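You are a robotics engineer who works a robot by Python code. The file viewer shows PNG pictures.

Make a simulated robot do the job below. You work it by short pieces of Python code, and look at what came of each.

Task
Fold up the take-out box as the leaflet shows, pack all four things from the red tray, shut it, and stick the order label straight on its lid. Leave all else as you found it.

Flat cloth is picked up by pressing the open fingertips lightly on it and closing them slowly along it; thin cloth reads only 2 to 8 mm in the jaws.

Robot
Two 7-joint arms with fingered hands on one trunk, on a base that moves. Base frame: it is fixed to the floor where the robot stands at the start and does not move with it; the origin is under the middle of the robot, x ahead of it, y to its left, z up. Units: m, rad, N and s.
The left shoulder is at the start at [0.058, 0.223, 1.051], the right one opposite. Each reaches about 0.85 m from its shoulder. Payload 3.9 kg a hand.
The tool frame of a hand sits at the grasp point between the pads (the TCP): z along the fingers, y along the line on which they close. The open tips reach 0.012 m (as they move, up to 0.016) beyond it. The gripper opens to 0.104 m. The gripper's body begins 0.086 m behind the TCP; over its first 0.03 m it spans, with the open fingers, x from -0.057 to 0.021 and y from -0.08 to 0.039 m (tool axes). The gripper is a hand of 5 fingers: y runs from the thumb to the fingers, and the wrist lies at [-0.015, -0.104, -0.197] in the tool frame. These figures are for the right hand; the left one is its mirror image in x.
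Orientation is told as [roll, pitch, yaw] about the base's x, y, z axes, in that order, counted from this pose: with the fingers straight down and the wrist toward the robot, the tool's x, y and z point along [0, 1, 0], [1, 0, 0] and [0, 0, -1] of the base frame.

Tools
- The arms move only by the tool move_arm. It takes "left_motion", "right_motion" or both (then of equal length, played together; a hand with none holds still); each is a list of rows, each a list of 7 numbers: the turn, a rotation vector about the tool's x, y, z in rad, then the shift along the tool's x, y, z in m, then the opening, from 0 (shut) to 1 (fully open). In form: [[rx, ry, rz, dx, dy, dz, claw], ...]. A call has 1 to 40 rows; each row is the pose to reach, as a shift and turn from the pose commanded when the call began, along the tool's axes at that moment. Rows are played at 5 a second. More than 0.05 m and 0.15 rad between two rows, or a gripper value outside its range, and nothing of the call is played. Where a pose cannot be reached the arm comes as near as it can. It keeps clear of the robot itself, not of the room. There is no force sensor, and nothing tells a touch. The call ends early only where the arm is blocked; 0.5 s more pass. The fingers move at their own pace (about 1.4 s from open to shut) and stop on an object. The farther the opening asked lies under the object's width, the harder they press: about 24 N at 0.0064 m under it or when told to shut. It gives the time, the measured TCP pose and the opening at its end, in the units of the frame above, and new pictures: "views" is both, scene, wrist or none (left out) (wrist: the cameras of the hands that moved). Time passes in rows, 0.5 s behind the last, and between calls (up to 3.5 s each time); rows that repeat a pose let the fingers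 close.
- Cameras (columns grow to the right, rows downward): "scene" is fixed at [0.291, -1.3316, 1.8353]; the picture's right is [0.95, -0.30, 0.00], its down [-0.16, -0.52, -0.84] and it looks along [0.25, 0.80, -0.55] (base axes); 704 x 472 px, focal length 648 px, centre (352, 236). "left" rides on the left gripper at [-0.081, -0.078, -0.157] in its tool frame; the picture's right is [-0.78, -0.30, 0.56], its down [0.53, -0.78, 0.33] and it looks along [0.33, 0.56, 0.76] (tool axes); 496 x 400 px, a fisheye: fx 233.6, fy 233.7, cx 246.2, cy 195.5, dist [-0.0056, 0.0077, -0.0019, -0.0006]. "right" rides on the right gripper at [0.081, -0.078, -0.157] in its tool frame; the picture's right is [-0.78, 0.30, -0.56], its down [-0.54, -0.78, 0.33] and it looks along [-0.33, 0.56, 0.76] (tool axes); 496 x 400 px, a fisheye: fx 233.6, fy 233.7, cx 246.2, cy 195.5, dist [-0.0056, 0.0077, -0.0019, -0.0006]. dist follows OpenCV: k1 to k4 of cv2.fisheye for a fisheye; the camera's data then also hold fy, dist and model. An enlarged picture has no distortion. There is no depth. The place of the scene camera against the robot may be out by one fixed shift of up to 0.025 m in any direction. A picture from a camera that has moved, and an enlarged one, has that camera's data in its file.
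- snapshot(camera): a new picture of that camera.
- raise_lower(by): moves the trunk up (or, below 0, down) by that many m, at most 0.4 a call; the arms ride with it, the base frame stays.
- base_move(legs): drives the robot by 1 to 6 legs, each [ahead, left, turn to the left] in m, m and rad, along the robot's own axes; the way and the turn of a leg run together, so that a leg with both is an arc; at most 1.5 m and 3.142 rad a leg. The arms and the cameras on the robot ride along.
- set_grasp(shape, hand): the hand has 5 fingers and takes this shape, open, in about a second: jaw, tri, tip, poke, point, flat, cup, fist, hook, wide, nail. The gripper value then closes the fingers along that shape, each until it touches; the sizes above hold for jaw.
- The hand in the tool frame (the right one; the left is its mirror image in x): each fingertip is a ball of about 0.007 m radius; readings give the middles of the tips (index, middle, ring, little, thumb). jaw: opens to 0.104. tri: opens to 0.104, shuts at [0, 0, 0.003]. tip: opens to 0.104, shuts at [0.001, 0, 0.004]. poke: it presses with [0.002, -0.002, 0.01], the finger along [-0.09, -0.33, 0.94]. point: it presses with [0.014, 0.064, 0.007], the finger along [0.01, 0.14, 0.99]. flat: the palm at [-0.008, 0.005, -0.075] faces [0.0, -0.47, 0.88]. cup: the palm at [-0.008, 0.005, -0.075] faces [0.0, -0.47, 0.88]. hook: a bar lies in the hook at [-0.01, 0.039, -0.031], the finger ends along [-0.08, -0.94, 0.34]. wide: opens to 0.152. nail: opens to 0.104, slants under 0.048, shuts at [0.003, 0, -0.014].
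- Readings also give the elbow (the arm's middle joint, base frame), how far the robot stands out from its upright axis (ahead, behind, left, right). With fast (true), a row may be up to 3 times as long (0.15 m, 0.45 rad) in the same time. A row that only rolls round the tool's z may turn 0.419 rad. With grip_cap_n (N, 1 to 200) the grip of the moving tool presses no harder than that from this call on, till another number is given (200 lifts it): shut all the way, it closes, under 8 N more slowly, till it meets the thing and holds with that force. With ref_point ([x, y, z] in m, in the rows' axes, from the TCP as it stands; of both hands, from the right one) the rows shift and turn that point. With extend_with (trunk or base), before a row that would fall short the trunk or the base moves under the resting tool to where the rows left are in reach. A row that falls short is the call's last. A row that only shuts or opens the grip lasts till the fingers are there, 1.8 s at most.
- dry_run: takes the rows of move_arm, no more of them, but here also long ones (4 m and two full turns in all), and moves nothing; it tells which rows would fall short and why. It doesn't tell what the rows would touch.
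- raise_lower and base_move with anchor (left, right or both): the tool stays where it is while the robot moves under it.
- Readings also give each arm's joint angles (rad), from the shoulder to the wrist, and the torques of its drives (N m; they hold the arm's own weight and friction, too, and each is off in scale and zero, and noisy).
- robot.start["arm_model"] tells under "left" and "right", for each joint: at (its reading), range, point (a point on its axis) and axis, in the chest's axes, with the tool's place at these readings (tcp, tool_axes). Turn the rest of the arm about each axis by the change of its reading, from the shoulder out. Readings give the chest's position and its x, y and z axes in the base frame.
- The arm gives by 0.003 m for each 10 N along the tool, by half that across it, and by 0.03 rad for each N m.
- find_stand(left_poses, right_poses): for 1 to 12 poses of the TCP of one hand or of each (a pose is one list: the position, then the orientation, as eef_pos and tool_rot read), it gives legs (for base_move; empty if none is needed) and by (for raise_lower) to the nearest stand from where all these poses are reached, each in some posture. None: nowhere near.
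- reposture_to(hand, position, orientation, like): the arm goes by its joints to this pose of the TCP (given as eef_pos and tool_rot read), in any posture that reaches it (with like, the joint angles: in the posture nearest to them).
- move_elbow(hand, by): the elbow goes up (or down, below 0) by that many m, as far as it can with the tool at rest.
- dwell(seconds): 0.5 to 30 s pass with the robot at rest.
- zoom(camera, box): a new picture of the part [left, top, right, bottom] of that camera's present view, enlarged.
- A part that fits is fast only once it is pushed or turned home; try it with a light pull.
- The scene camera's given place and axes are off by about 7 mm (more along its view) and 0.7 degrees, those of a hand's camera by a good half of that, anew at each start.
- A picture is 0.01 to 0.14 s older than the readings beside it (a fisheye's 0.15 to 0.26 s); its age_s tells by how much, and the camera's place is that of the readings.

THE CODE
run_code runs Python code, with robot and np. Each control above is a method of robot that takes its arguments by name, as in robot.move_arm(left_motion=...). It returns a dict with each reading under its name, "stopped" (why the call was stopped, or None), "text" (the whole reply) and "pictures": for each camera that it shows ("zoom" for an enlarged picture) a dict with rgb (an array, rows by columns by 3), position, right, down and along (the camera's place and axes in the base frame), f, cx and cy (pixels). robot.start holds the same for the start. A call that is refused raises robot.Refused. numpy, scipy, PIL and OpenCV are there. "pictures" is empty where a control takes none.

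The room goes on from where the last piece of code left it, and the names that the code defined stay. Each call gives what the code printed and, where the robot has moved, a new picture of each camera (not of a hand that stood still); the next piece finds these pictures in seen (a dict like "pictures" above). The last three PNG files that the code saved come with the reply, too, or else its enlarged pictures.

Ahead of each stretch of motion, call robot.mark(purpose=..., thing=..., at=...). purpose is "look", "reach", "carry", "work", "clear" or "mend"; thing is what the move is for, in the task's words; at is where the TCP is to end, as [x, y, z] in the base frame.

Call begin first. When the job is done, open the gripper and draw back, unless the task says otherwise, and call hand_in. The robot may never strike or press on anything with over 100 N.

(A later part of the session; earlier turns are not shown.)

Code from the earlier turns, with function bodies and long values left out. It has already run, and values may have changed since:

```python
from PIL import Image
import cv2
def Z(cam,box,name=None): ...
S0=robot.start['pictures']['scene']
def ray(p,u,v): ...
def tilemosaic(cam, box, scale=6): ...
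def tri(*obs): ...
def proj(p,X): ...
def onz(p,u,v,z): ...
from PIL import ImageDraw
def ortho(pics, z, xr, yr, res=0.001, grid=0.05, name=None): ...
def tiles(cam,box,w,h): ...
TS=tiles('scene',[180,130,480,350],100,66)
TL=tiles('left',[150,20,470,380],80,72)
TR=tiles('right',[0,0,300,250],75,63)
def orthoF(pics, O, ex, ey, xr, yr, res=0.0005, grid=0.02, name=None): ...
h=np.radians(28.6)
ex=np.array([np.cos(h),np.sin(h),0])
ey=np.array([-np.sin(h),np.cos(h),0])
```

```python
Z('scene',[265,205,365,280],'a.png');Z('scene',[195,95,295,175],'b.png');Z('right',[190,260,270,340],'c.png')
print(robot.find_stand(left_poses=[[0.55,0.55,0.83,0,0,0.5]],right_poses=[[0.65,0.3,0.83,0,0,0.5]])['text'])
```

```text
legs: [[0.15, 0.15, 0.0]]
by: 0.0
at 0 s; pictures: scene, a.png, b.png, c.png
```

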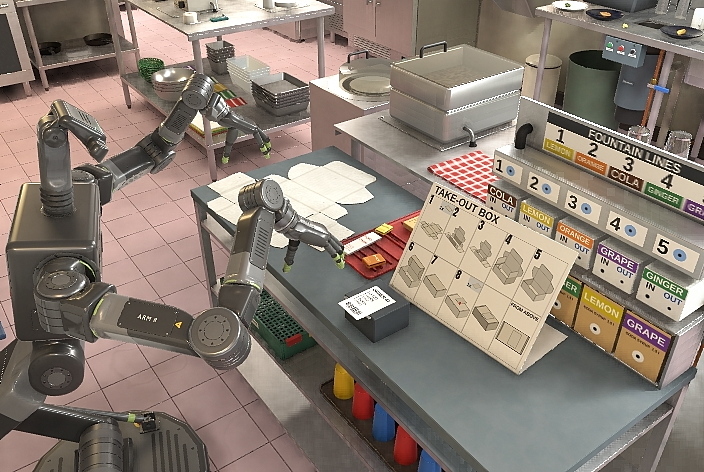

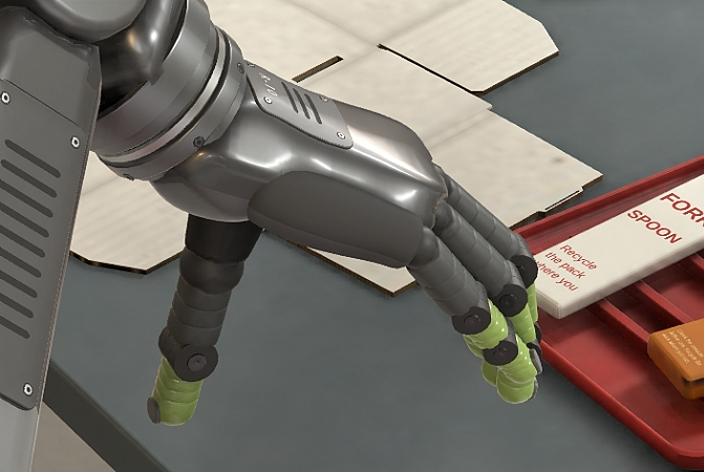

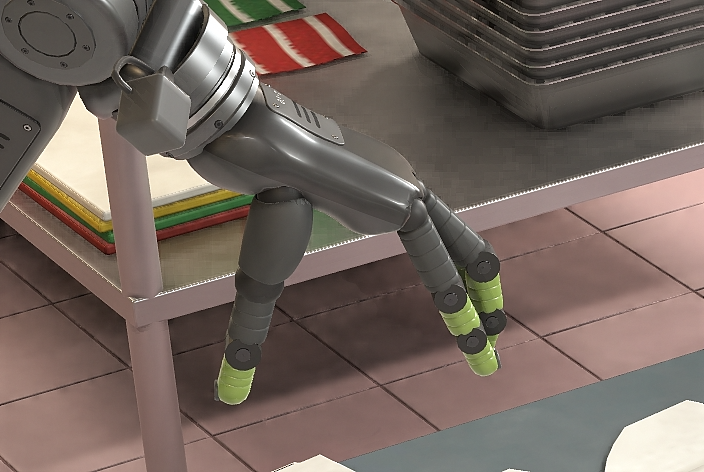

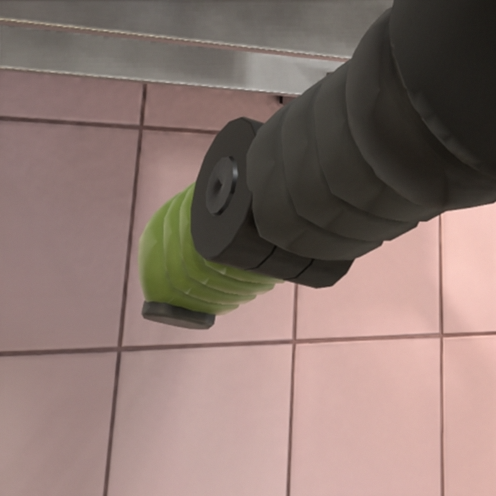

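```python
from scipy.spatial.transform import Rotation as Ro, Slerp
from scipy.optimize import least_squares
R0=np.array([[0,1,0],[1,0,0],[0,0,-1.]]).T
def rpy2R(r): return Ro.from_euler('xyz',r).as_matrix()@R0
def R2rpy(R): return Ro.from_matrix(R@R0.T).as_euler('xyz')
def Rx(a): return Ro.from_euler('x',a,degrees=True).as_matrix()
def Ry(a): return Ro.from_euler('y',a,degrees=True).as_matrix()
def Rz(a): return Ro.from_euler('z',a,degrees=True).as_matrix()
AM=robot.start['arm_model']
def rod(a,t):
    K=np.array([[0,-a[2],a[1]],[a[2],0,-a[0]],[-a[1],a[0],0]]);return np.eye(3)+np.sin(t)*K+(1-np.cos(t))*K@K
def fk(hand,q,full=False):
    m=AM[hand];R=np.eye(3);t=np.zeros(3);pts=[];axs=[]
    for i in range(7):
        a=np.array(m['axis'][i]);a=a/np.linalg.norm(a);p=np.array(m['point'][i])
        pts.append(R@p+t);axs.append(R@a)
        Ri=rod(a,q[i]-m['at'][i]);t=R@(p-Ri@p)+t;R=R@Ri
    P=R@np.array(m['tcp'])+t;RR=R@np.array(m['tool_axes']).T
    return (P,RR,np.array(pts),np.array(axs)) if full else (P,RR)
def ik(hand,P,R,chest,q0=None,wq=0.003):
    cp,cR=chest;Pl=cR.T@(P-cp);Rl=cR.T@R;rg=np.array(AM[hand]['range'])
    if q0 is None:q0=np.array(AM[hand]['at'])
    q0=np.clip(q0,rg[:,0]+1e-3,rg[:,1]-1e-3)
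    def f(q):
        p,r=fk(hand,q);return np.r_[(p-Pl),0.3*Ro.from_matrix(r@Rl.T).as_rotvec(),wq*(q-q0)]
    s=least_squares(f,q0,bounds=(rg[:,0]+5e-4,rg[:,1]-5e-4),max_nfev=60)
    return s.x,np.linalg.norm(s.fun[:6]),np.min(np.minimum(s.x-rg[:,0],rg[:,1]-s.x))
cR0=np.array(robot.start['chest axes']).T;cp0=np.array(robot.start['chest position'])
tests={'L hold':('left',[0.56,0.05,0.81],(-45,0)),'L side thumb':('left',[0.56,0.24,0.84],(-90,-35)),'L roll':('left',[0.56,0.10,0.83],(-90,0)),
'R front':('right',[0.45,-0.03,0.84],(0,-35)),'R front30':('right',[0.45,-0.03,0.84],(30,-35)),'R side thumb':('right',[0.56,-0.24,0.84],(90,-35)),'R roll':('right',[0.56,-0.10,0.83],(90,0)),
'R dust':('right',[0.80,-0.14,0.84],(90,-35)),'R dust60':('right',[0.80,-0.14,0.84],(60,-35)),'R lidtop':('right',[0.63,-0.1,1.05],(70,-50)),'R waffle':('right',[0.79,-0.42,0.82],(-10,0)),'R waffle tilt':('right',[0.79,-0.42,0.82],(-10,-15)),'R label':('right',[0.33,-0.57,0.88],(-10,-60))}
for dz in (0,0.1,0.2):
    print('dz',dz)
    for k,(hd,P,(yw,pt)) in tests.items():
        q,e,mg=ik(hd,np.array(P),Rz(yw)@Ry(pt)@R0,(cp0+[0,0,dz],cR0))
        print('  %-14s e=%.3f margin=%.2f'%(k,e,mg),q.round(2))
```

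```text
dz 0
  L hold         e=0.000 margin=0.67 [ 1.16  0.45 -0.89  1.68  0.96 -1.34  0.15]
  L side thumb   e=0.000 margin=0.16 [ 1.    0.48 -0.07  1.01  1.71 -1.85 -1.34]
  L roll         e=0.000 margin=0.38 [ 1.2   0.39 -0.67  1.35  1.41 -1.63 -0.88]
  R front        e=0.000 margin=0.00 [ 1.88  0.23 -2.14  2.34 -2.86  1.89 -0.91]
  R front30      e=0.017 margin=0.00 [ 0.32  0.26 -0.42  2.39 -2.86  1.13 -3.  ]
  R side thumb   e=0.000 margin=0.00 [ 1.9   0.76 -2.39  1.01 -2.86 -1.37 -2.04]
  R roll         e=0.127 margin=0.00 [ 2.3   0.44 -2.57  1.92 -1.75  0.04 -3.  ]
  R dust         e=0.114 margin=0.02 [ 1.63  0.2  -2.18  0.13 -2.84 -1.38 -1.81]
  R dust60       e=0.033 margin=0.01 [ 1.6   0.19 -2.1   0.13 -2.85 -1.03 -1.65]
  R lidtop       e=0.000 margin=0.00 [ 2.05  0.77 -1.95  1.33 -2.86 -0.72 -1.65]
  R waffle       e=0.026 margin=0.00 [ 1.69  0.47 -1.63  0.37 -1.61  0.81 -3.  ]
  R waffle tilt  e=0.000 margin=0.11 [ 1.47  0.57 -1.05  0.62 -2.19  0.7  -2.9 ]
  R label        e=0.000 margin=0.08 [ 2.13  2.49 -2.17  2.04 -2.49 -0.32 -2.67]
dz 0.1
  L hold         e=0.000 margin=0.85 [ 1.01  0.45 -0.96  1.59  0.86 -1.13  0.08]
  L side thumb   e=0.000 margin=0.22 [ 0.95  0.45 -0.13  0.78  1.65 -1.79 -1.63]
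  L roll         e=0.000 margin=0.53 [ 1.06  0.39 -0.72  1.26  1.35 -1.48 -1.03]
  R front        e=0.000 margin=0.00 [ 1.83 -0.04 -2.49  2.15 -2.86  1.83 -0.52]
  R front30      e=0.027 margin=0.00 [ 0.16  0.39 -0.48  2.19 -2.86  0.73 -3.  ]
  R side thumb   e=0.000 margin=0.00 [ 1.61  0.67 -2.29  0.78 -2.86 -1.42 -2.16]
  R roll         e=0.055 margin=0.00 [ 1.96  0.37 -2.57  1.31 -2.86 -0.62 -1.98]
  R dust         e=0.131 margin=0.10 [ 1.51  0.19 -2.39  0.13 -2.63 -1.31 -1.95]
  R dust60       e=0.053 margin=0.01 [ 1.45  0.18 -2.    0.13 -2.86 -0.96 -1.82]
  R lidtop       e=0.000 margin=0.00 [ 1.8   0.78 -1.85  1.32 -2.86 -0.71 -1.85]
  R waffle       e=0.037 margin=0.00 [ 1.52  0.43 -1.61  0.31 -1.61  0.64 -3.  ]
  R waffle tilt  e=0.004 margin=0.00 [ 1.43  0.46 -1.41  0.35 -1.8   0.41 -3.  ]
  R label        e=0.000 margin=0.08 [ 2.3   2.49 -2.47  1.82 -2.55 -0.51 -2.78]
dz 0.2
  L hold         e=0.000 margin=0.80 [ 0.9   0.4  -1.02  1.39  0.81 -0.9  -0.01]
  L side thumb   e=0.007 margin=0.12 [ 1.12  0.36 -0.2   0.16  1.53 -1.73 -2.1 ]
  L roll         e=0.000 margin=0.68 [ 0.96  0.33 -0.75  1.06  1.31 -1.33 -1.23]
  R front        e=0.026 margin=0.00 [ 1.6  -0.13 -2.57  1.87 -2.86  1.78 -0.5 ]
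  R front30      e=0.036 margin=0.00 [ 0.13  0.43 -0.57  1.9  -2.86  0.38 -3.  ]
  R side thumb   e=0.007 margin=0.00 [ 1.24  0.41 -2.14  0.16 -2.86 -1.65 -2.21]
  R roll         e=0.036 margin=0.00 [ 1.73  0.3  -2.57  1.12 -2.86 -0.61 -2.06]
  R dust         e=0.157 margin=0.09 [ 1.39  0.18 -2.3   0.13 -2.69 -1.22 -2.07]
  R dust60       e=0.085 margin=0.02 [ 1.31  0.17 -1.92  0.13 -2.84 -0.88 -1.98]
  R lidtop       e=0.000 margin=0.00 [ 1.55  0.73 -1.77  1.21 -2.86 -0.77 -2.02]
  R waffle       e=0.060 margin=0.00 [ 1.36  0.38 -1.6   0.24 -1.62  0.47 -3.  ]
  R waffle tilt  e=0.033 margin=0.00 [ 1.29  0.38 -1.54  0.23 -1.67  0.2  -3.  ]
  R label        e=0.032 margin=0.00 [ 2.47  2.57 -2.57  1.6  -2.86 -0.59 -2.59]
at 0 s; pictures: none, as the robot has not moved
```

```python
CAP={}
CAP['start']=dict(left=TL,right=TR,scene=TS,r=robot.start)
robot.mark(purpose='reach',thing='take-out box',at=[0.70,0.31,0.985])
r=robot.base_move(legs=[[0.165,0.144,0.495]])
print(r['text'])
```

```text
time: 2.3
left_eef_pos: [0.4088, 0.7001, 1.0367]
left_tool_rot: [-0.001, 0.003, 0.499]
left_width: 0.1037
left_shape: jaw
left_fingertips: [[-0.0057, 0.0584, 0.0032], [0.011, 0.0592, 0.0041], [0.0279, 0.0604, 0.0004], [0.0431, 0.0571, -0.0188], [0.0001, -0.0592, 0.0029]]
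left_joint angles: [1.457, 0.946, -0.518, 1.895, 1.157, -1.918, 0.604]
left_joint torques: [9.34, 1.65, 3.51, 0.98, -0.14, 0.41, 0.08]
left_elbow: [0.1148, 0.7226, 1.0109]
right_eef_pos: [0.694, 0.314, 0.9842]
right_tool_rot: [-0.001, 0.004, 0.496]
right_width: 0.1036
right_shape: jaw
right_fingertips: [[0.0061, 0.0578, 0.0026], [-0.0108, 0.0591, 0.0037], [-0.0281, 0.0589, 0.0005], [-0.0431, 0.0572, -0.0192], [-0.0001, -0.059, 0.0025]]
right_joint angles: [1.649, 0.63, -1.016, 1.782, -2.124, 1.74, -2.204]
right_joint torques: [16.1, 1.07, 6.86, 0.05, -0.67, -0.3, 0.04]
right_elbow: [0.6053, -0.0147, 1.0396]
trunk travel left (down, up): [-0.175, 0.216]
robot x, y, heading: [0.1231, 0.1752, 0.501]
stands out: [0.643, 0.423, 0.565, 0.478]
chest position: [0.1399, 0.1897, 1.057]
chest axes: [[0.8663, 0.47, -0.1691], [-0.477, 0.8789, -0.0012], [0.148, 0.0817, 0.9856]]
at 2 s; pictures: scene, right, left
```

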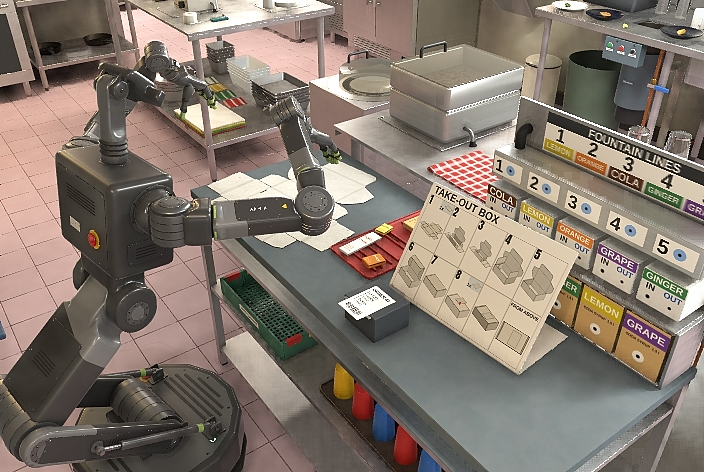

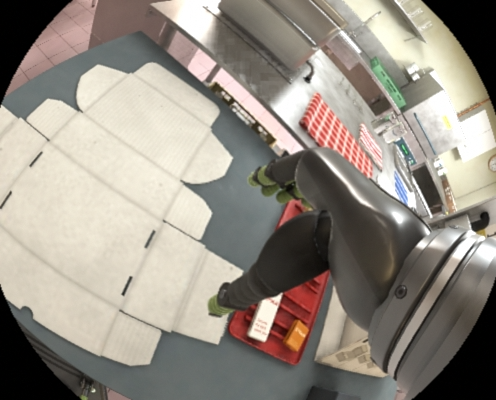

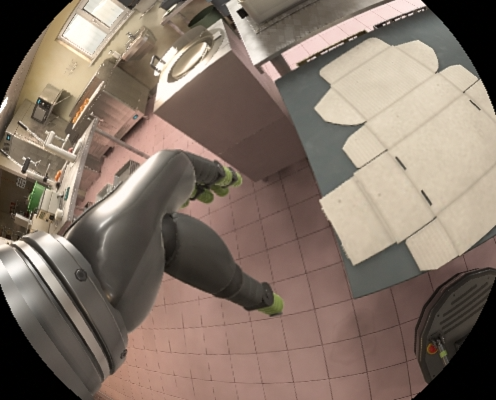

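```python
TL1=tiles('left',[305,25,496,285],64,65)
TR1=tiles('right',[0,50,320,400],80,70)
TS1=tiles('scene',[180,130,480,350],100,66)
CAP['s1']=dict(left=TL1,right=TR1,scene=TS1,r=r)
orthoF(TL1,[0.593,0.431,0.801],ex,ey,[-0.18,0.40],[-0.32,0.32],name='a.png')
orthoF(TR1,[0.593,0.431,0.801],ex,ey,[-0.18,0.40],[-0.32,0.32],name='b.png')
```

```text
501 is not a number from 0 to 496
501 is not a number from 0 to 496
501 is not a number from 0 to 496
501 is not a number from 0 to 496
404 is not a number from 0 to 400
404 is not a number from 0 to 400
404 is not a number from 0 to 400
404 is not a number from 0 to 400
at 2 s; pictures: a.png, b.png
```

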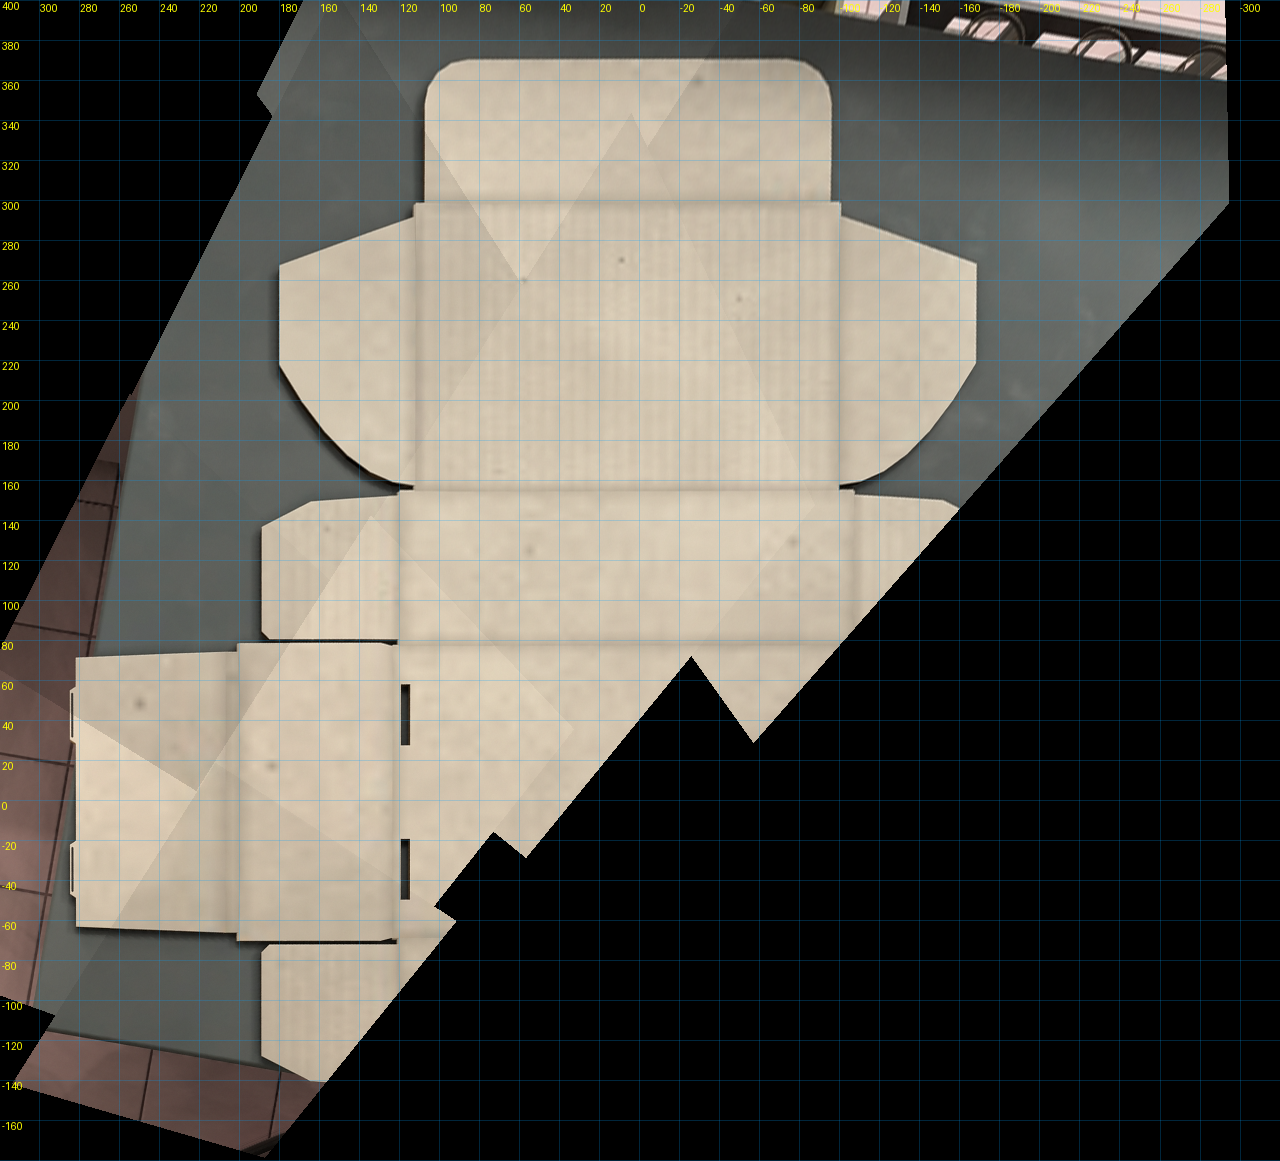

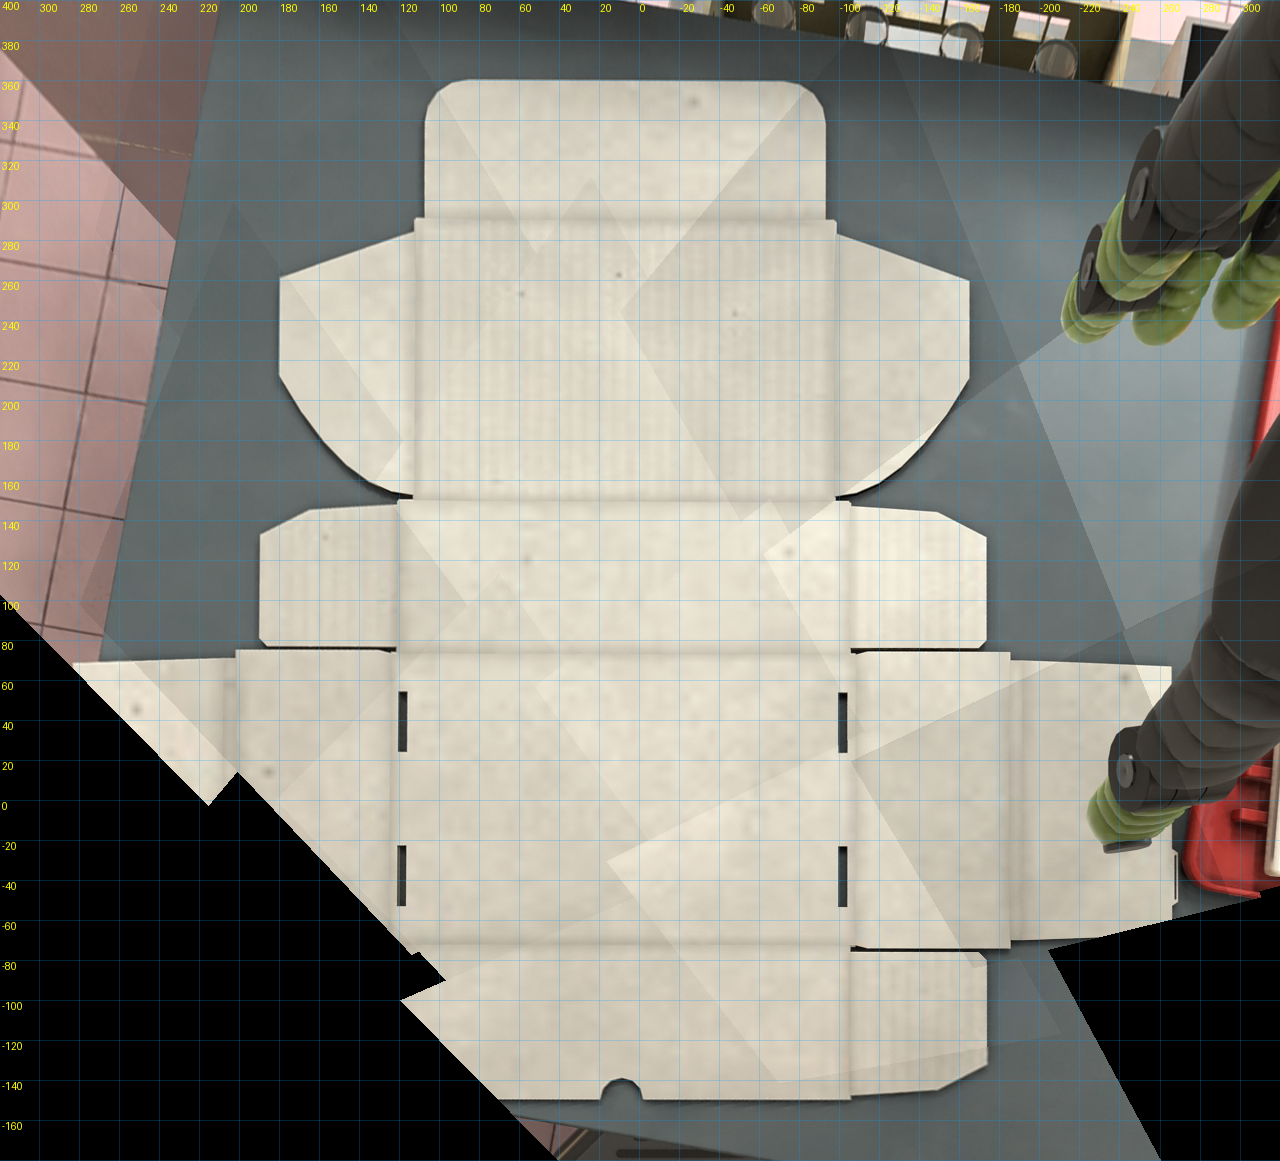

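```python
SZ={'scene':(704,472),'left':(496,400),'right':(496,400)}
def tiles(cam,box,w,h):
    l,t,r_,b=box;T=[];W_,H_=SZ[cam]
    for y in range(t,b,h):
        for x in range(l,r_,w):
            x1=min(x+w+4,W_);y1=min(y+h+4,H_);T.append(Z(cam,[max(x1-w-8,0),max(y1-h-8,0),x1,y1]))
    return T
CAP['s1']['left']=tiles('left',[305,25,496,285],64,65)
CAP['s1']['right']=tiles('right',[0,50,320,400],80,70)
# outline segments (mm), left half; inside of the board is to the left of travel direction given by sign
PAR=dict(a=68.,b=276.,c=74.5,d=194.5,e=182.5,f=150.5,g=174.,h=101.5,i=366.,s0=108.,s1=112.3,s2=23.5,s3=54.,j=71.2,k=145.,l=148.,m=146.5,n=149.5,o=265.,p=289.)
def outline(P):
    p=type('o',(),P);S=[]
    def add(A,B,n): # n: rough outward direction
        for s in (1,-1): S.append((np.array([A[0],s*A[1]]),np.array([B[0],s*B[1]]),np.array([n[0],s*n[1]])))
    add((-20,p.b),(20,p.b),(0,1));add((56,p.b),(66,p.b),(0,1));add((-56,p.b),(-66,p.b),(0,1))
    for s in (1,-1):
        add((s*p.a,p.b),(s*p.j,p.d),(s,0))
        add((s*26,p.s0),(s*52,p.s0),(0,1));add((s*26,p.s1),(s*52,p.s1),(0,-1))
    add((-82,p.e),(-130,p.e),(0,1));add((83,p.e),(132,p.e),(0,1))
    add((-p.f,14),(-p.f,112),(-1,0));add((-p.k,158),(-p.l,114),(-1,0));add((p.m,158),(p.n+0,114),(1,0))
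    add((218,p.g),(263,p.g),(0,1));add((p.o,174),(p.p,106),(1,0))
    add((298,p.h),(342,p.h),(0,1));add((p.i,2),(p.i,76),(1,0))
    return S
CORR={c:np.zeros(6) for c in SZ}
def camfix(p,c):
    C=np.stack([p['right'],p['down'],p['along']],1);u,_,vt=np.linalg.svd(C);C=u@vt
    C2=C@Ro.from_rotvec(c[:3]).as_matrix();q=dict(p);q['right'],q['down'],q['along']=C2.T;q['position']=p['position']+C@c[3:];return q
def fx(cam,T): return [camfix(p,CORR[cam]) for p in T] if isinstance(T,list) else camfix(T,CORR[cam])
def b2w(pose,XY,dz=0):
    c,s=np.cos(pose[2]),np.sin(pose[2]);XY=np.asarray(XY)/1000.
    return np.stack([pose[0]+c*XY[...,0]-s*XY[...,1],pose[1]+s*XY[...,0]+c*XY[...,1],np.zeros(XY.shape[:-1])+pose[3]+dz],-1)
from scipy.ndimage import map_coordinates,gaussian_filter1d
def measure(cam,T,pose,rng=6.,step=8.):
    Tf=fx(cam,T);out=[]
    G=[p['rgb'][...,0].astype('f4') for p in T]
    for k,(A,B,n) in enumerate(outline(PAR)):
        d=B-A;L=np.linalg.norm(d);d=d/L;nn=np.array([d[1],-d[0]]);nn*=np.sign(nn@n)
        rr=min(rng,2.0) if abs(abs(A[1])-110)<3 and abs(A[0])<30 else rng
        for t in np.linspace(.12,.88,max(2,int(L/step))):
            Q=A+(B-A)*t;ss=np.arange(-rr-1.5,rr+1.5,.1);W3=b2w(pose,Q+ss[:,None]*nn)
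            best=None
            for i,p in enumerate(Tf):
                uv=proj(p,W3);hh,ww=p['rgb'].shape[:2]
                m=min(uv[:,0].min(),uv[:,1].min(),ww-uv[:,0].max(),hh-uv[:,1].max())
                if m>4 and (best is None or m>best[0]):best=(m,i,uv)
            if best is None:continue
            _,i,uv=best;pr=map_coordinates(G[i],[uv[:,1]-.5,uv[:,0]-.5],order=1)
            g=-gaussian_filter1d(pr,2.5,order=1);j=np.argmax(g[12:-12])+12
            if pr[j-12]<150 or pr[j-12]-pr[j+12]<45 or pr[:j-10].min()<140:continue
            p=T[i];dc=np.array([(uv[j,0]-p['cx'])/p['f'],(uv[j,1]-p['cy'])/p['f'],1.])
            C=np.stack([p['right'],p['down'],p['along']],1);out.append((k,C@dc))
    return out
def basecam(cam,T): return T[0]
def resid(cam,ref,obs,pose,P,c):
    # ref: uncorrected un-rotated camera frame is not known for tiles, so use the hand camera's own picture
    q=camfix(ref,c);C=np.stack([ref['right'],ref['down'],ref['along']],1);C2=np.stack([q['right'],q['down'],q['along']],1)
    S=outline(P);A=b2w(pose,np.array([s[0] for s in S]));B=b2w(pose,np.array([s[1] for s in S]))
    k=np.array([o[0] for o in obs]);D=np.array([o[1] for o in obs])@np.linalg.inv(C).T@C2.T
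    n=np.cross(D,(B-A)[k]);n/=np.linalg.norm(n,axis=1)[:,None]
    return np.sum(n*(A[k]-q['position']),1)
for c in SZ: print(c,[ (np.abs(t['along']-CAP['s1']['r']['pictures'].get(c,seen.get(c))['along']).max()).round(3) for t in CAP['s1'][c]][:6])
```

```text
scene [np.float64(0.0), np.float64(0.0), np.float64(0.0), np.float64(0.0), np.float64(0.0), np.float64(0.0)]
left [np.float64(0.0), np.float64(0.0), np.float64(0.0), np.float64(0.0), np.float64(0.0), np.float64(0.0)]
right [np.float64(0.0), np.float64(0.0), np.float64(0.0), np.float64(0.0), np.float64(0.0), np.float64(0.0)]
at 2 s; pictures: 145_zoom.png, 146_zoom.png, 147_zoom.png
```

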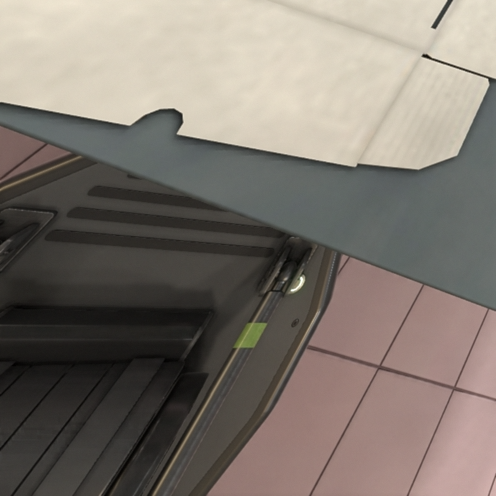

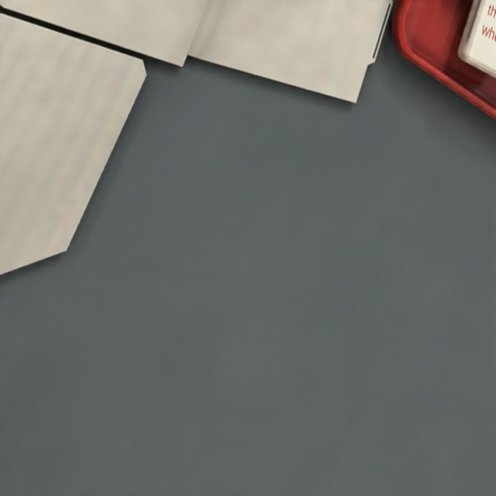

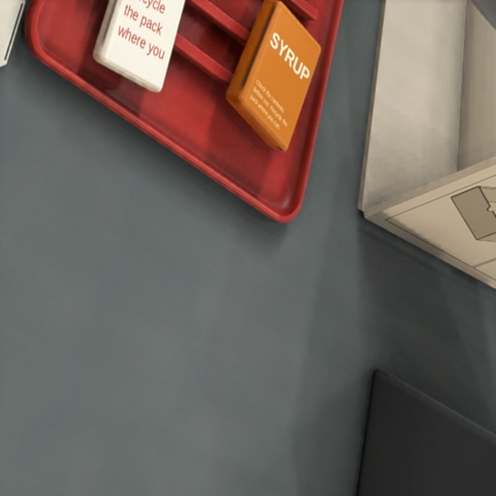

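```python
pose0=np.array([0.593,0.431,np.radians(28.6),0.801])
def shift(pose,dX,dY): 
    w=b2w(pose,[dX,dY]);return np.array([w[0],w[1],pose[2],pose[3]])
def fitview(cam,T,pose,it=2):
    for rng in (7,3)[:it]:
        ob=measure(cam,T,pose,rng)
        s=least_squares(lambda x:resid(cam,T[0],ob,x,PAR,CORR[cam])*1000,pose,loss='soft_l1',f_scale=.4);pose=s.x
    ob=measure(cam,T,pose,2.);print(cam,len(ob),pose.round(4),np.median(np.abs(s.fun)).round(2));return ob,pose
VIEWS=[]
for cam,T,g,sh in [('left',TL,'A',(1.5,0)),('right',TR,'A',(-3,0)),('left',CAP['s1']['left'],'B',(4,7)),('right',CAP['s1']['right'],'B',(0,9))]:
    ob,ps=fitview(cam,T,shift(pose0,*sh));VIEWS.append((cam,T[0],ob,g))
for T in (TS,TS1):
    ob,ps=fitview('scene',T,np.array([0.585,0.392,np.radians(28.6),0.801]));VIEWS.append(('scene',T[0],ob,'B'))
KEYS=list(PAR);PAR0=dict(PAR)
def BA(VIEWS,poseB):
    nV=len(VIEWS)
    def un(x):
        pB=x[:4];pA=np.r_[x[4:7],x[3]];C={'left':x[7:13],'right':x[13:19],'scene':x[19:25]};P=dict(zip(KEYS,x[25:25+len(KEYS)]));return pA,pB,C,P,x[25+len(KEYS):].reshape(nV,6)
    def f(x):
        pA,pB,C,P,E=un(x);o=[]
        for i,(cam,ref,ob,g) in enumerate(VIEWS):
            e=resid(cam,ref,ob,pA if g=='A' else pB,P,C[cam]+E[i])*1000/0.6
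            o.append(np.sign(e)*np.sqrt(2*(np.sqrt(1+e*e)-1)))
        for c in ('left','right'):o+=[C[c][:3]/0.006,C[c][3:]/0.004]
        o+=[C['scene'][:3]/0.012,C['scene'][3:]/0.02,(pA[:2]-pB[:2])/0.008,[(pA[2]-pB[2])/0.01],(np.array([P[k]-PAR0[k] for k in KEYS]))/3,(E[:,:3]/0.001).ravel(),(E[:,3:]/0.0004).ravel()]
        return np.concatenate(o)
    x0=np.r_[poseB,pose0[:3],CORR['left'],CORR['right'],CORR['scene'],[PAR[k] for k in KEYS],np.zeros(6*nV)]
    s=least_squares(f,x0,x_scale='jac');pA,pB,C,P,E=un(s.x);sd=np.sqrt(np.diag(np.linalg.inv(s.jac.T@s.jac)))
    print('A',pA.round(4),'B',pB.round(4),'sd',sd[:4].round(4));[print(c,C[c].round(4)) for c in C];print({k:round(v,1) for k,v in P.items()})
    print([np.median(np.abs(resid(cam,ref,ob,pA if g=='A' else pB,P,C[cam]+E[i])*1000)).round(2) for i,(cam,ref,ob,g) in enumerate(VIEWS)]);print(np.abs(E).max(0).round(4))
    return pB,C,P
pB,C_,P_=BA(VIEWS,shift(pose0,2,8))
```

```text
left 146 [0.5939 0.4314 0.5024 0.8011] 0.27
right 75 [0.5906 0.4355 0.4977 0.7964] 0.31
left 157 [0.5937 0.4387 0.498  0.8006] 0.34
right 166 [0.5886 0.4384 0.4986 0.7975] 0.56
scene 162 [0.5875 0.4059 0.4969 0.7931] 0.19
scene 149 [0.5876 0.4061 0.4966 0.7931] 0.16
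A [0.5914 0.4332 0.4975 0.7978] B [0.5916 0.4377 0.4977 0.7978] sd [0.0028 0.0028 0.0037 0.0031]
left [-0.0045  0.0041  0.0048 -0.0008  0.0005 -0.0001]
right [0.0057 0.007  0.0005 0.0004 0.002  0.0001]
scene [ 0.0009 -0.0051  0.0007  0.0052 -0.0188  0.0213]
{'a': np.float64(67.9), 'b': np.float64(277.2), 'c': np.float64(74.5), 'd': np.float64(194.5), 'e': np.float64(183.6), 'f': np.float64(151.1), 'g': np.float64(174.9), 'h': np.float64(101.8), 'i': np.float64(366.2), 's0': np.float64(108.6), 's1': np.float64(113.2), 's2': np.float64(23.5), 's3': np.float64(54.0), 'j': np.float64(71.1), 'k': np.float64(146.0), 'l': np.float64(149.1), 'm': np.float64(146.1), 'n': np.float64(148.9), 'o': np.float64(264.3), 'p': np.float64(288.6)}
[np.float64(0.05), np.float64(0.06), np.float64(0.06), np.float64(0.06), np.float64(0.05), np.float64(0.05)]
[0.0004 0.001  0.0003 0.0004 0.0003 0.0001]
at 2 s; pictures: none, as the robot has not moved
```

```python
CORR.update(C_);PAR.update(P_)
BOX=dict(x=pB[0],y=pB[1],h=np.degrees(pB[2]));ZT=pB[3]-0.003
def B(X,Y,Zm): return np.array([BOX['x'],BOX['y'],ZT])+Rz(BOX['h'])@np.array([X,Y,Zm])/1000.
def toB(P): return (Rz(BOX['h']).T@(np.asarray(P)-[BOX['x'],BOX['y'],ZT]).T).T*1000
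def O(yaw=0,pitch=0,roll=0): return Rz(BOX['h']+yaw)@Ry(pitch)@Rx(roll)@R0
LAST={'r':r};CMD={}
def meas(hd,r_=None):
    r_=r_ or LAST['r'];return np.array(r_[hd+'_eef_pos']),rpy2R(r_[hd+'_tool_rot'])
def sync(hd,g=None):
    P,R=meas(hd);CMD[hd]=(P,R,CMD[hd][2] if g is None else g)
def tipsB(hd):
    P,R=meas(hd);return toB(P+np.array(LAST['r'][hd+'_fingertips'])@R.T)
def status(hands=('left','right')):
    r_=LAST['r'];print('t',r_['time'],'stopped',r_['stopped'])
    for hd in hands:
        P,R=meas(hd);e=toB(P)-toB(CMD[hd][0])
        print(hd,'tcp',toB(P).round(1),'err',e.round(1),'rot err',np.degrees(Ro.from_matrix(R@CMD[hd][1].T).as_rotvec()).round(1),'w',r_[hd+'_width'],'q',np.round(r_[hd+'_joint angles'],2))
        t=tipsB(hd);print('   index',t[0].round(1),'middle',t[1].round(1),'thumb',t[4].round(1),'tq',r_[hd+'_joint torques'])
sync('left',1.);sync('right',1.)
def seg(a,b,step=0.03,astep=0.12,n=None):
    d=np.linalg.norm(b[0]-a[0]);rv=Ro.from_matrix(a[1].T@b[1]).as_rotvec()
    n=n or max(1,int(np.ceil(max(d/step,np.linalg.norm(rv)/astep)-1e-6)))
    return [(a[0]+(b[0]-a[0])*t,a[1]@Ro.from_rotvec(rv*t).as_matrix(),a[2]+(b[2]-a[2])*t) for t in np.arange(1,n+1)/n]
def path(hd,wps,step=0.03,astep=0.12,start=None):
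    cur=start or CMD[hd];out=[]
    for w in wps:
        b=(np.asarray(w[0],float),cur[1] if w[1] is None else w[1],cur[2] if (len(w)<3 or w[2] is None) else w[2])
        out+=seg(cur,b,w[3] if len(w)>3 else step,astep);cur=b
    return out
def smooth(hd,rows,k=1,start=None):
    # round the corners of a free-air path; the end stays
    for _ in range(k):
        A=[start or CMD[hd]]+rows;N=[]
        for i in range(1,len(A)-1):
            rv=(Ro.from_matrix(A[i][1].T@A[i-1][1]).as_rotvec()+Ro.from_matrix(A[i][1].T@A[i+1][1]).as_rotvec())/4
            N.append(((A[i-1][0]+2*A[i][0]+A[i+1][0])/4,A[i][1]@Ro.from_rotvec(rv).as_matrix(),A[i][2]))
        rows=N+[rows[-1]]
    return rows
def torows(hd,poses):
    P0,Rc,_=CMD[hd];return [[*map(float,Ro.from_matrix(Rc.T@R).as_rotvec()),*map(float,Rc.T@(P-P0)),float(np.clip(g,0,1))] for P,R,g in poses]
def args(L,R):
    n=max(len(L or []),len(R or []));kw={}
    if L:kw['left_motion']=torows('left',L+[L[-1]]*(n-len(L)))
    if R:kw['right_motion']=torows('right',R+[R[-1]]*(n-len(R)))
    return kw
def dry(L=None,R=None):
    t=robot.dry_run(**args(L,R))['text'];print(t);return t
def go(L=None,R=None,show=True,**kw):
    n=max(len(L or []),len(R or []))
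    if n>40:
        r_=go(L and (L[:40]),R and (R[:40]),show=False,**kw)
        if r_['stopped']:status();return r_
        return go(L and L[40:] or None,R and R[40:] or None,show=show,**kw)
    r_=robot.move_arm(**args(L,R),**kw);LAST['r']=r_
    for hd,p in (('left',L),('right',R)):
        if p:CMD[hd]=p[-1]
    if r_['stopped']:
        print('STOPPED',r_['stopped'])
        for hd,p in (('left',L),('right',R)):
            if p:sync(hd)
    if show:status([h_ for h_,p in (('left',L),('right',R)) if p])
    return r_
def mark(p,t,at): robot.mark(purpose=p,thing=t,at=[round(float(x),3) for x in at])
def chest(): return np.array(LAST['r']['chest position']),np.array(LAST['r']['chest axes']).T
Pt=B(-20,-35,125);Rt=O(20,-10)
q,e,mg=ik('right',Pt,Rt,chest(),np.array([1.2,0.5,-0.9,1.7,1.0,-1.5,0.7]));print(q.round(2),e,mg)
mark('reach','take-out box',Pt)
LAST['r']=robot.reposture_to(hand='right',position=Pt.tolist(),orientation=R2rpy(Rt).tolist(),like=q.tolist())
sync('right');status()
LAST['r']=robot.set_grasp(shape='nail',hand='left');print(LAST['r']['left_fingertips'])
```

```text
[ 1.33  0.44 -0.95  2.05  0.7  -1.64  0.87] 2.8000269490357126e-05 0.3692750988653597
t 7.8 stopped None
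left tcp [-35.5 317.5 242.2] err [-0.1 -0.4  0.3] rot err [ 0.1 -0.1 -0. ] w 0.1037 q [ 1.45  0.95 -0.52  1.9   1.16 -1.91  0.6 ]
   index [ 22.9 311.8 239. ] middle [ 23.7 328.5 238.1] thumb [-94.7 317.5 239.4] tq [9.41, 1.55, 3.45, 0.79, -0.26, 0.48, 0.05]
right tcp [-20.5 -34.8 124.5] err [0. 0. 0.] rot err [0. 0. 0.] w 0.1036 q [ 1.38  0.48 -1.01  2.06  0.74 -1.6   0.92]
   index [ 31.3  -9.4 132. ] middle [ 38.5 -24.7 131.2] thumb [-74.6 -54.8 111.8] tq [14.86, 1.38, 6.54, 0.83, -0.76, 0.62, 0.06]
[[0.0002, 0.0583, 0.0016], [0.0091, -0.0032, -0.0429], [0.0272, -0.0079, -0.0494], [0.037, -0.0092, -0.0548], [0.0001, -0.0592, 0.0029]]
at 9 s; pictures: scene, right, left
```

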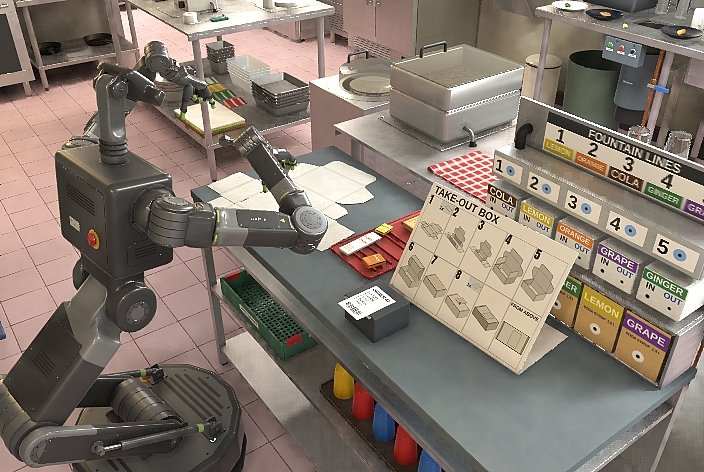

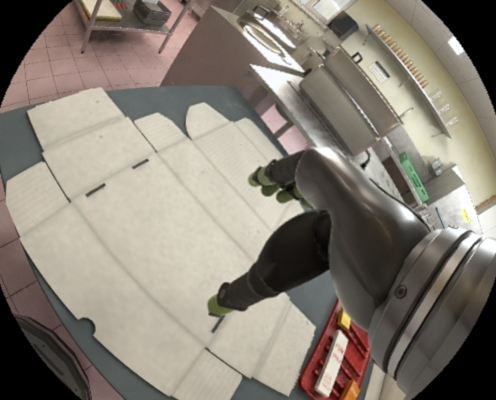

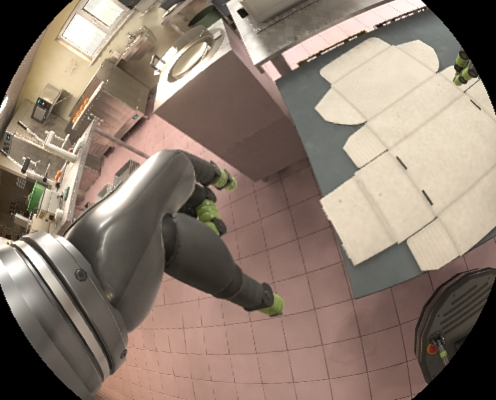

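```python
def addview(cam,box,w=80,h_=70,pose=None):
    T=tiles(cam,box,w,h_);ob,ps=fitview(cam,T,(pB if pose is None else pose).copy());VIEWS.append((cam,T[0],ob,'B'));return T
T=addview('right',[0,80,330,400])
pB,C_,P_=BA(VIEWS,pB);CORR.update(C_);PAR.update(P_)
BOX.update(x=pB[0],y=pB[1],h=np.degrees(pB[2]));ZT=pB[3]-0.003
RL=O(-45,-25);PL=B(170,160,75)
Lp=path('left',[(PL,RL,0.35)],step=0.04)
Rp=seg(CMD['right'],(B(-25,-35,40),O(20,-5),0.0),n=len(Lp))
dry(Lp,Rp)
```

```text
right 167 [0.5902 0.4359 0.4971 0.797 ] 0.09
A [0.5918 0.4311 0.5004 0.7955] B [0.5943 0.4358 0.5004 0.7955] sd [0.0017 0.0018 0.0032 0.0027]
left [-0.006   0.0033  0.0027  0.0021 -0.001   0.0006]
right [ 0.0073  0.0067 -0.0018  0.0022  0.0028  0.0034]
scene [ 0.0009 -0.0074 -0.0008  0.0135 -0.0166  0.0193]
{'a': np.float64(68.0), 'b': np.float64(277.6), 'c': np.float64(74.5), 'd': np.float64(194.5), 'e': np.float64(183.9), 'f': np.float64(151.3), 'g': np.float64(175.1), 'h': np.float64(102.0), 'i': np.float64(366.7), 's0': np.float64(108.8), 's1': np.float64(113.4), 's2': np.float64(23.5), 's3': np.float64(54.0), 'j': np.float64(71.2), 'k': np.float64(146.2), 'l': np.float64(149.3), 'm': np.float64(146.3), 'n': np.float64(149.1), 'o': np.float64(264.8), 'p': np.float64(289.1)}
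[np.float64(0.05), np.float64(0.06), np.float64(0.06), np.float64(0.07), np.float64(0.06), np.float64(0.05), np.float64(0.04)]
[0.0004 0.0009 0.0003 0.0004 0.0005 0.0002]
every row is in reach
left fingertips at the last pose, as now bent (base frame): [[0.718, 0.641, 0.893], [0.648, 0.671, 0.911], [0.645, 0.688, 0.917], [0.644, 0.7, 0.922], [0.615, 0.671, 0.843]]
right fingertips at the last pose, as now bent (base frame): [[0.623, 0.441, 0.835], [0.637, 0.43, 0.834], [0.649, 0.419, 0.838], [0.658, 0.406, 0.857], [0.551, 0.349, 0.826]]
at 25 s; pictures: scene, 173_zoom.png, 174_zoom.png, 175_zoom.png
```

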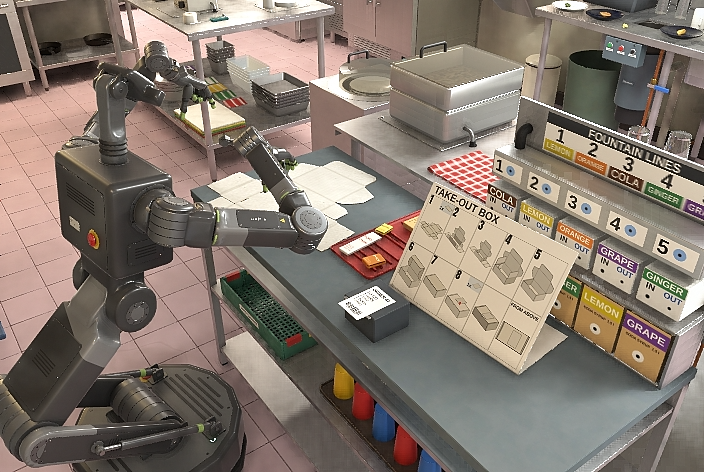

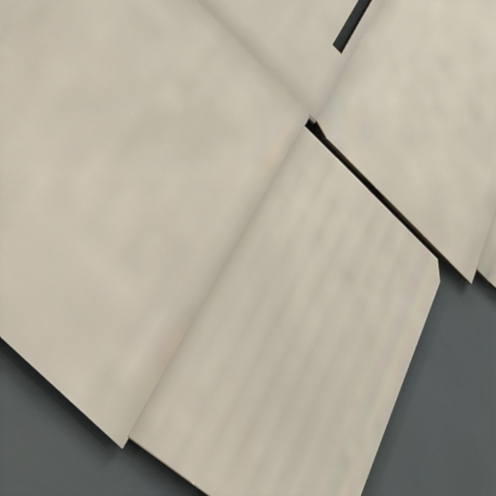

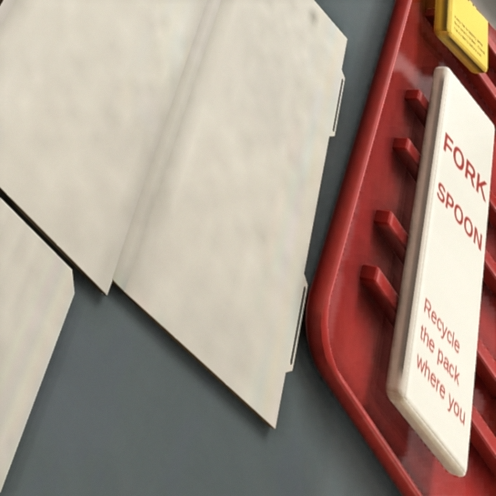

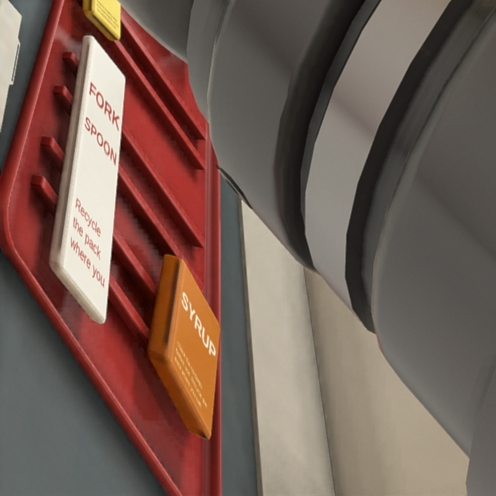

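```python
mark('reach','take-out box',PL)
go(Lp,Rp)
print(LAST['r']['left_fingertips'],LAST['r']['right_fingertips'])
T1=addview('left',[170,40,496,400]);T2=addview('right',[0,80,330,400])
pB,C_,P_=BA(VIEWS,pB);CORR.update(C_);PAR.update(P_)
BOX.update(x=pB[0],y=pB[1],h=np.degrees(pB[2]));ZT=pB[3]-0.003
Z('left',[190,160,310,300],'a.png');Z('right',[120,20,300,200],'b.png');Z('scene',[200,90,330,200],'c.png')
```

```text
t 28.3 stopped None
left tcp [168.8 158.2  79.4] err [-1.2 -1.8  4.4] rot err [ 0.1 -0.1  0. ] w 0.0361 q [ 1.18  0.52 -0.61  1.24  1.34 -0.96 -0.51]
   index [179.  144.8 102.2] middle [158.6 181.1 119.9] thumb [146.  178.6  81.9] tq [13.3, 1.97, 3.65, 3.89, 0.79, 0.66, 0.08]
right tcp [-25.  -35.5  39.7] err [ 0.  -0.5 -0.3] rot err [ 0.1  0.2 -0.2] w 0.0 q [ 1.25  0.51 -1.1   2.02  0.66 -1.5   0.92]
   index [-22.  -29.9  36.8] middle [-19.3 -45.1  36.3] thumb [-27.8 -37.8  38. ] tq [14.24, 0.91, 6.99, 1.72, -0.74, 0.57, 0.02]
[[-0.0022, 0.0248, -0.0136], [0.0091, -0.0041, -0.0466], [0.0261, -0.0062, -0.0547], [0.036, -0.0082, -0.0625], [-0.0017, -0.0266, -0.0152]] [[0.0042, 0.0044, 0.0033], [-0.011, 0.0018, 0.0035], [-0.027, 0.0036, 0.0021], [-0.0424, 0.0049, -0.012], [-0.0012, -0.0036, 0.0014]]
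left 106 [0.5928 0.4335 0.4995 0.7948] 0.11
right 131 [0.5934 0.4349 0.5002 0.7958] 0.19
A [0.5909 0.433  0.5001 0.7941] B [0.5928 0.4355 0.5002 0.7941] sd [0.0007 0.001  0.0022 0.0016]
left [-0.0061  0.0033  0.0029  0.0016  0.0008  0.0009]
right [ 0.0065  0.006  -0.002   0.001   0.0033  0.0032]
scene [ 0.0009 -0.0076 -0.0005  0.0129 -0.0148  0.0161]
{'a': np.float64(68.1), 'b': np.float64(278.2), 'c': np.float64(74.5), 'd': np.float64(194.5), 'e': np.float64(184.2), 'f': np.float64(151.6), 'g': np.float64(175.4), 'h': np.float64(102.1), 'i': np.float64(367.1), 's0': np.float64(109.0), 's1': np.float64(113.6), 's2': np.float64(23.5), 's3': np.float64(54.0), 'j': np.float64(71.4), 'k': np.float64(146.5), 'l': np.float64(149.6), 'm': np.float64(146.6), 'n': np.float64(149.4), 'o': np.float64(265.3), 'p': np.float64(289.5)}
[np.float64(0.06), np.float64(0.06), np.float64(0.06), np.float64(0.09), np.float64(0.05), np.float64(0.06), np.float64(0.06), np.float64(0.11), np.float64(0.07)]
[0.0006 0.0011 0.0003 0.0005 0.0009 0.0006]
at 28 s; pictures: scene, right, left, a.png, b.png, c.png
```

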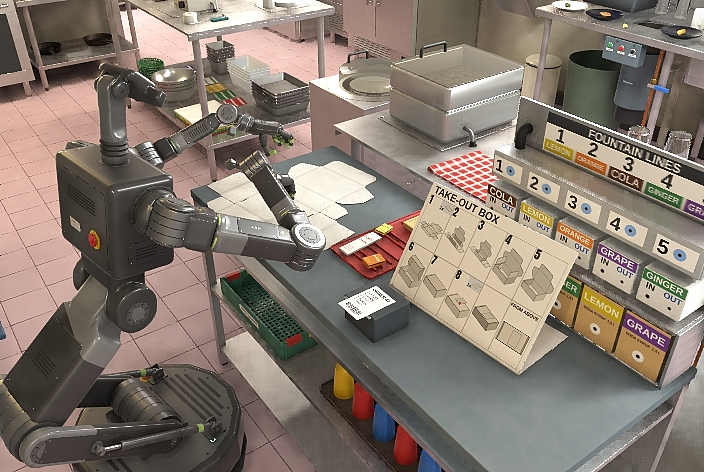

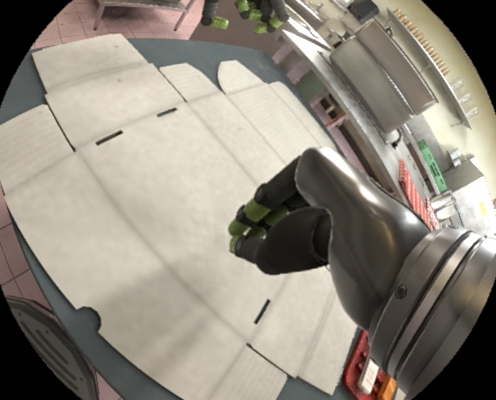

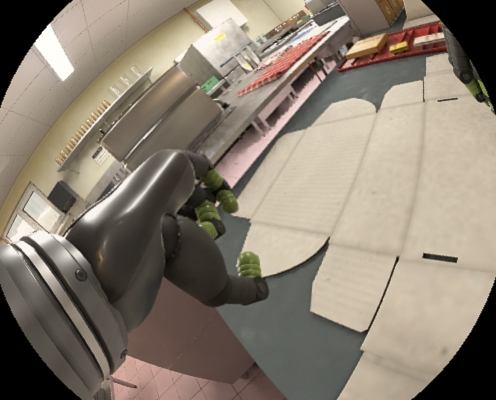

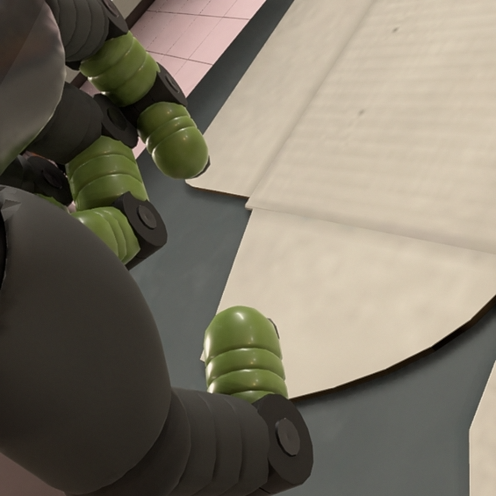

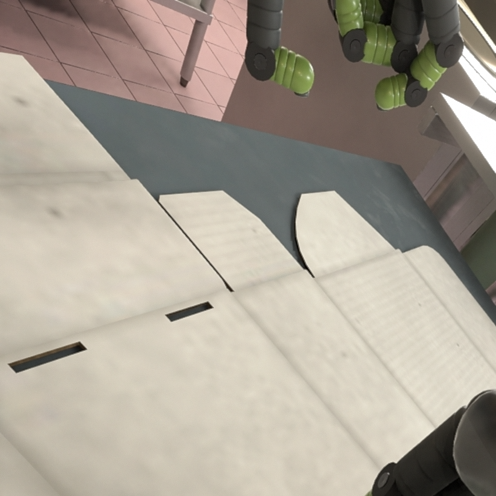

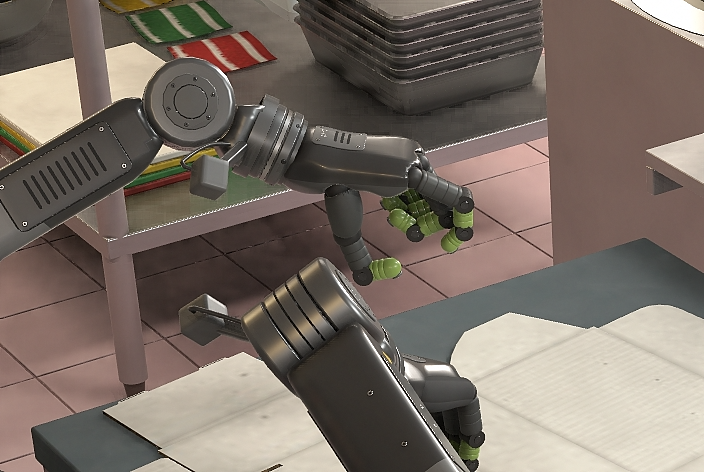

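```python
z1=Z('right',[195,0,240,45],'a.png');z2=Z('scene',[255,130,295,157],'b.png');z3=Z('left',[228,243,278,305],'c.png')
print(ZT,BOX);status()
for cam,z in (('right',z1),('scene',z2),('left',z3)):
    P,R=meas('left');t=P+R@np.array(LAST['r']['left_fingertips'][4]);print(cam,proj(fx(cam,z),t),z['f']/np.linalg.norm(t-z['position'])/1000)
```

```text
0.7910543322986924 {'x': np.float64(0.5928405735135018), 'y': np.float64(0.4354631828017042), 'h': np.float64(28.66014782499112)}
t 28.3 stopped None
left tcp [170.2 157.8  80.8] err [-1.2 -1.8  4.4] rot err [ 0.1 -0.1  0. ] w 0.0361 q [ 1.18  0.52 -0.61  1.24  1.34 -0.96 -0.51]
   index [180.4 144.4 103.7] middle [160.  180.8 121.4] thumb [147.4 178.2  83.4] tq [13.3, 1.97, 3.65, 3.89, 0.79, 0.66, 0.08]
right tcp [-23.5 -35.9  41.1] err [ 0.  -0.5 -0.3] rot err [ 0.1  0.2 -0.2] w 0.0 q [ 1.25  0.51 -1.1   2.02  0.66 -1.5   0.92]
   index [-20.6 -30.3  38.3] middle [-17.8 -45.5  37.8] thumb [-26.4 -38.2  39.4] tq [14.24, 0.91, 6.99, 1.72, -0.74, 0.57, 0.02]
right [295.65209887 289.42008414] 3.7046519460596934
scene [339.54669085 380.41763568] 4.63063340555945
left [205.28233652 148.29442622] 9.62681238295247
at 28 s; pictures: a.png, b.png, c.png
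```

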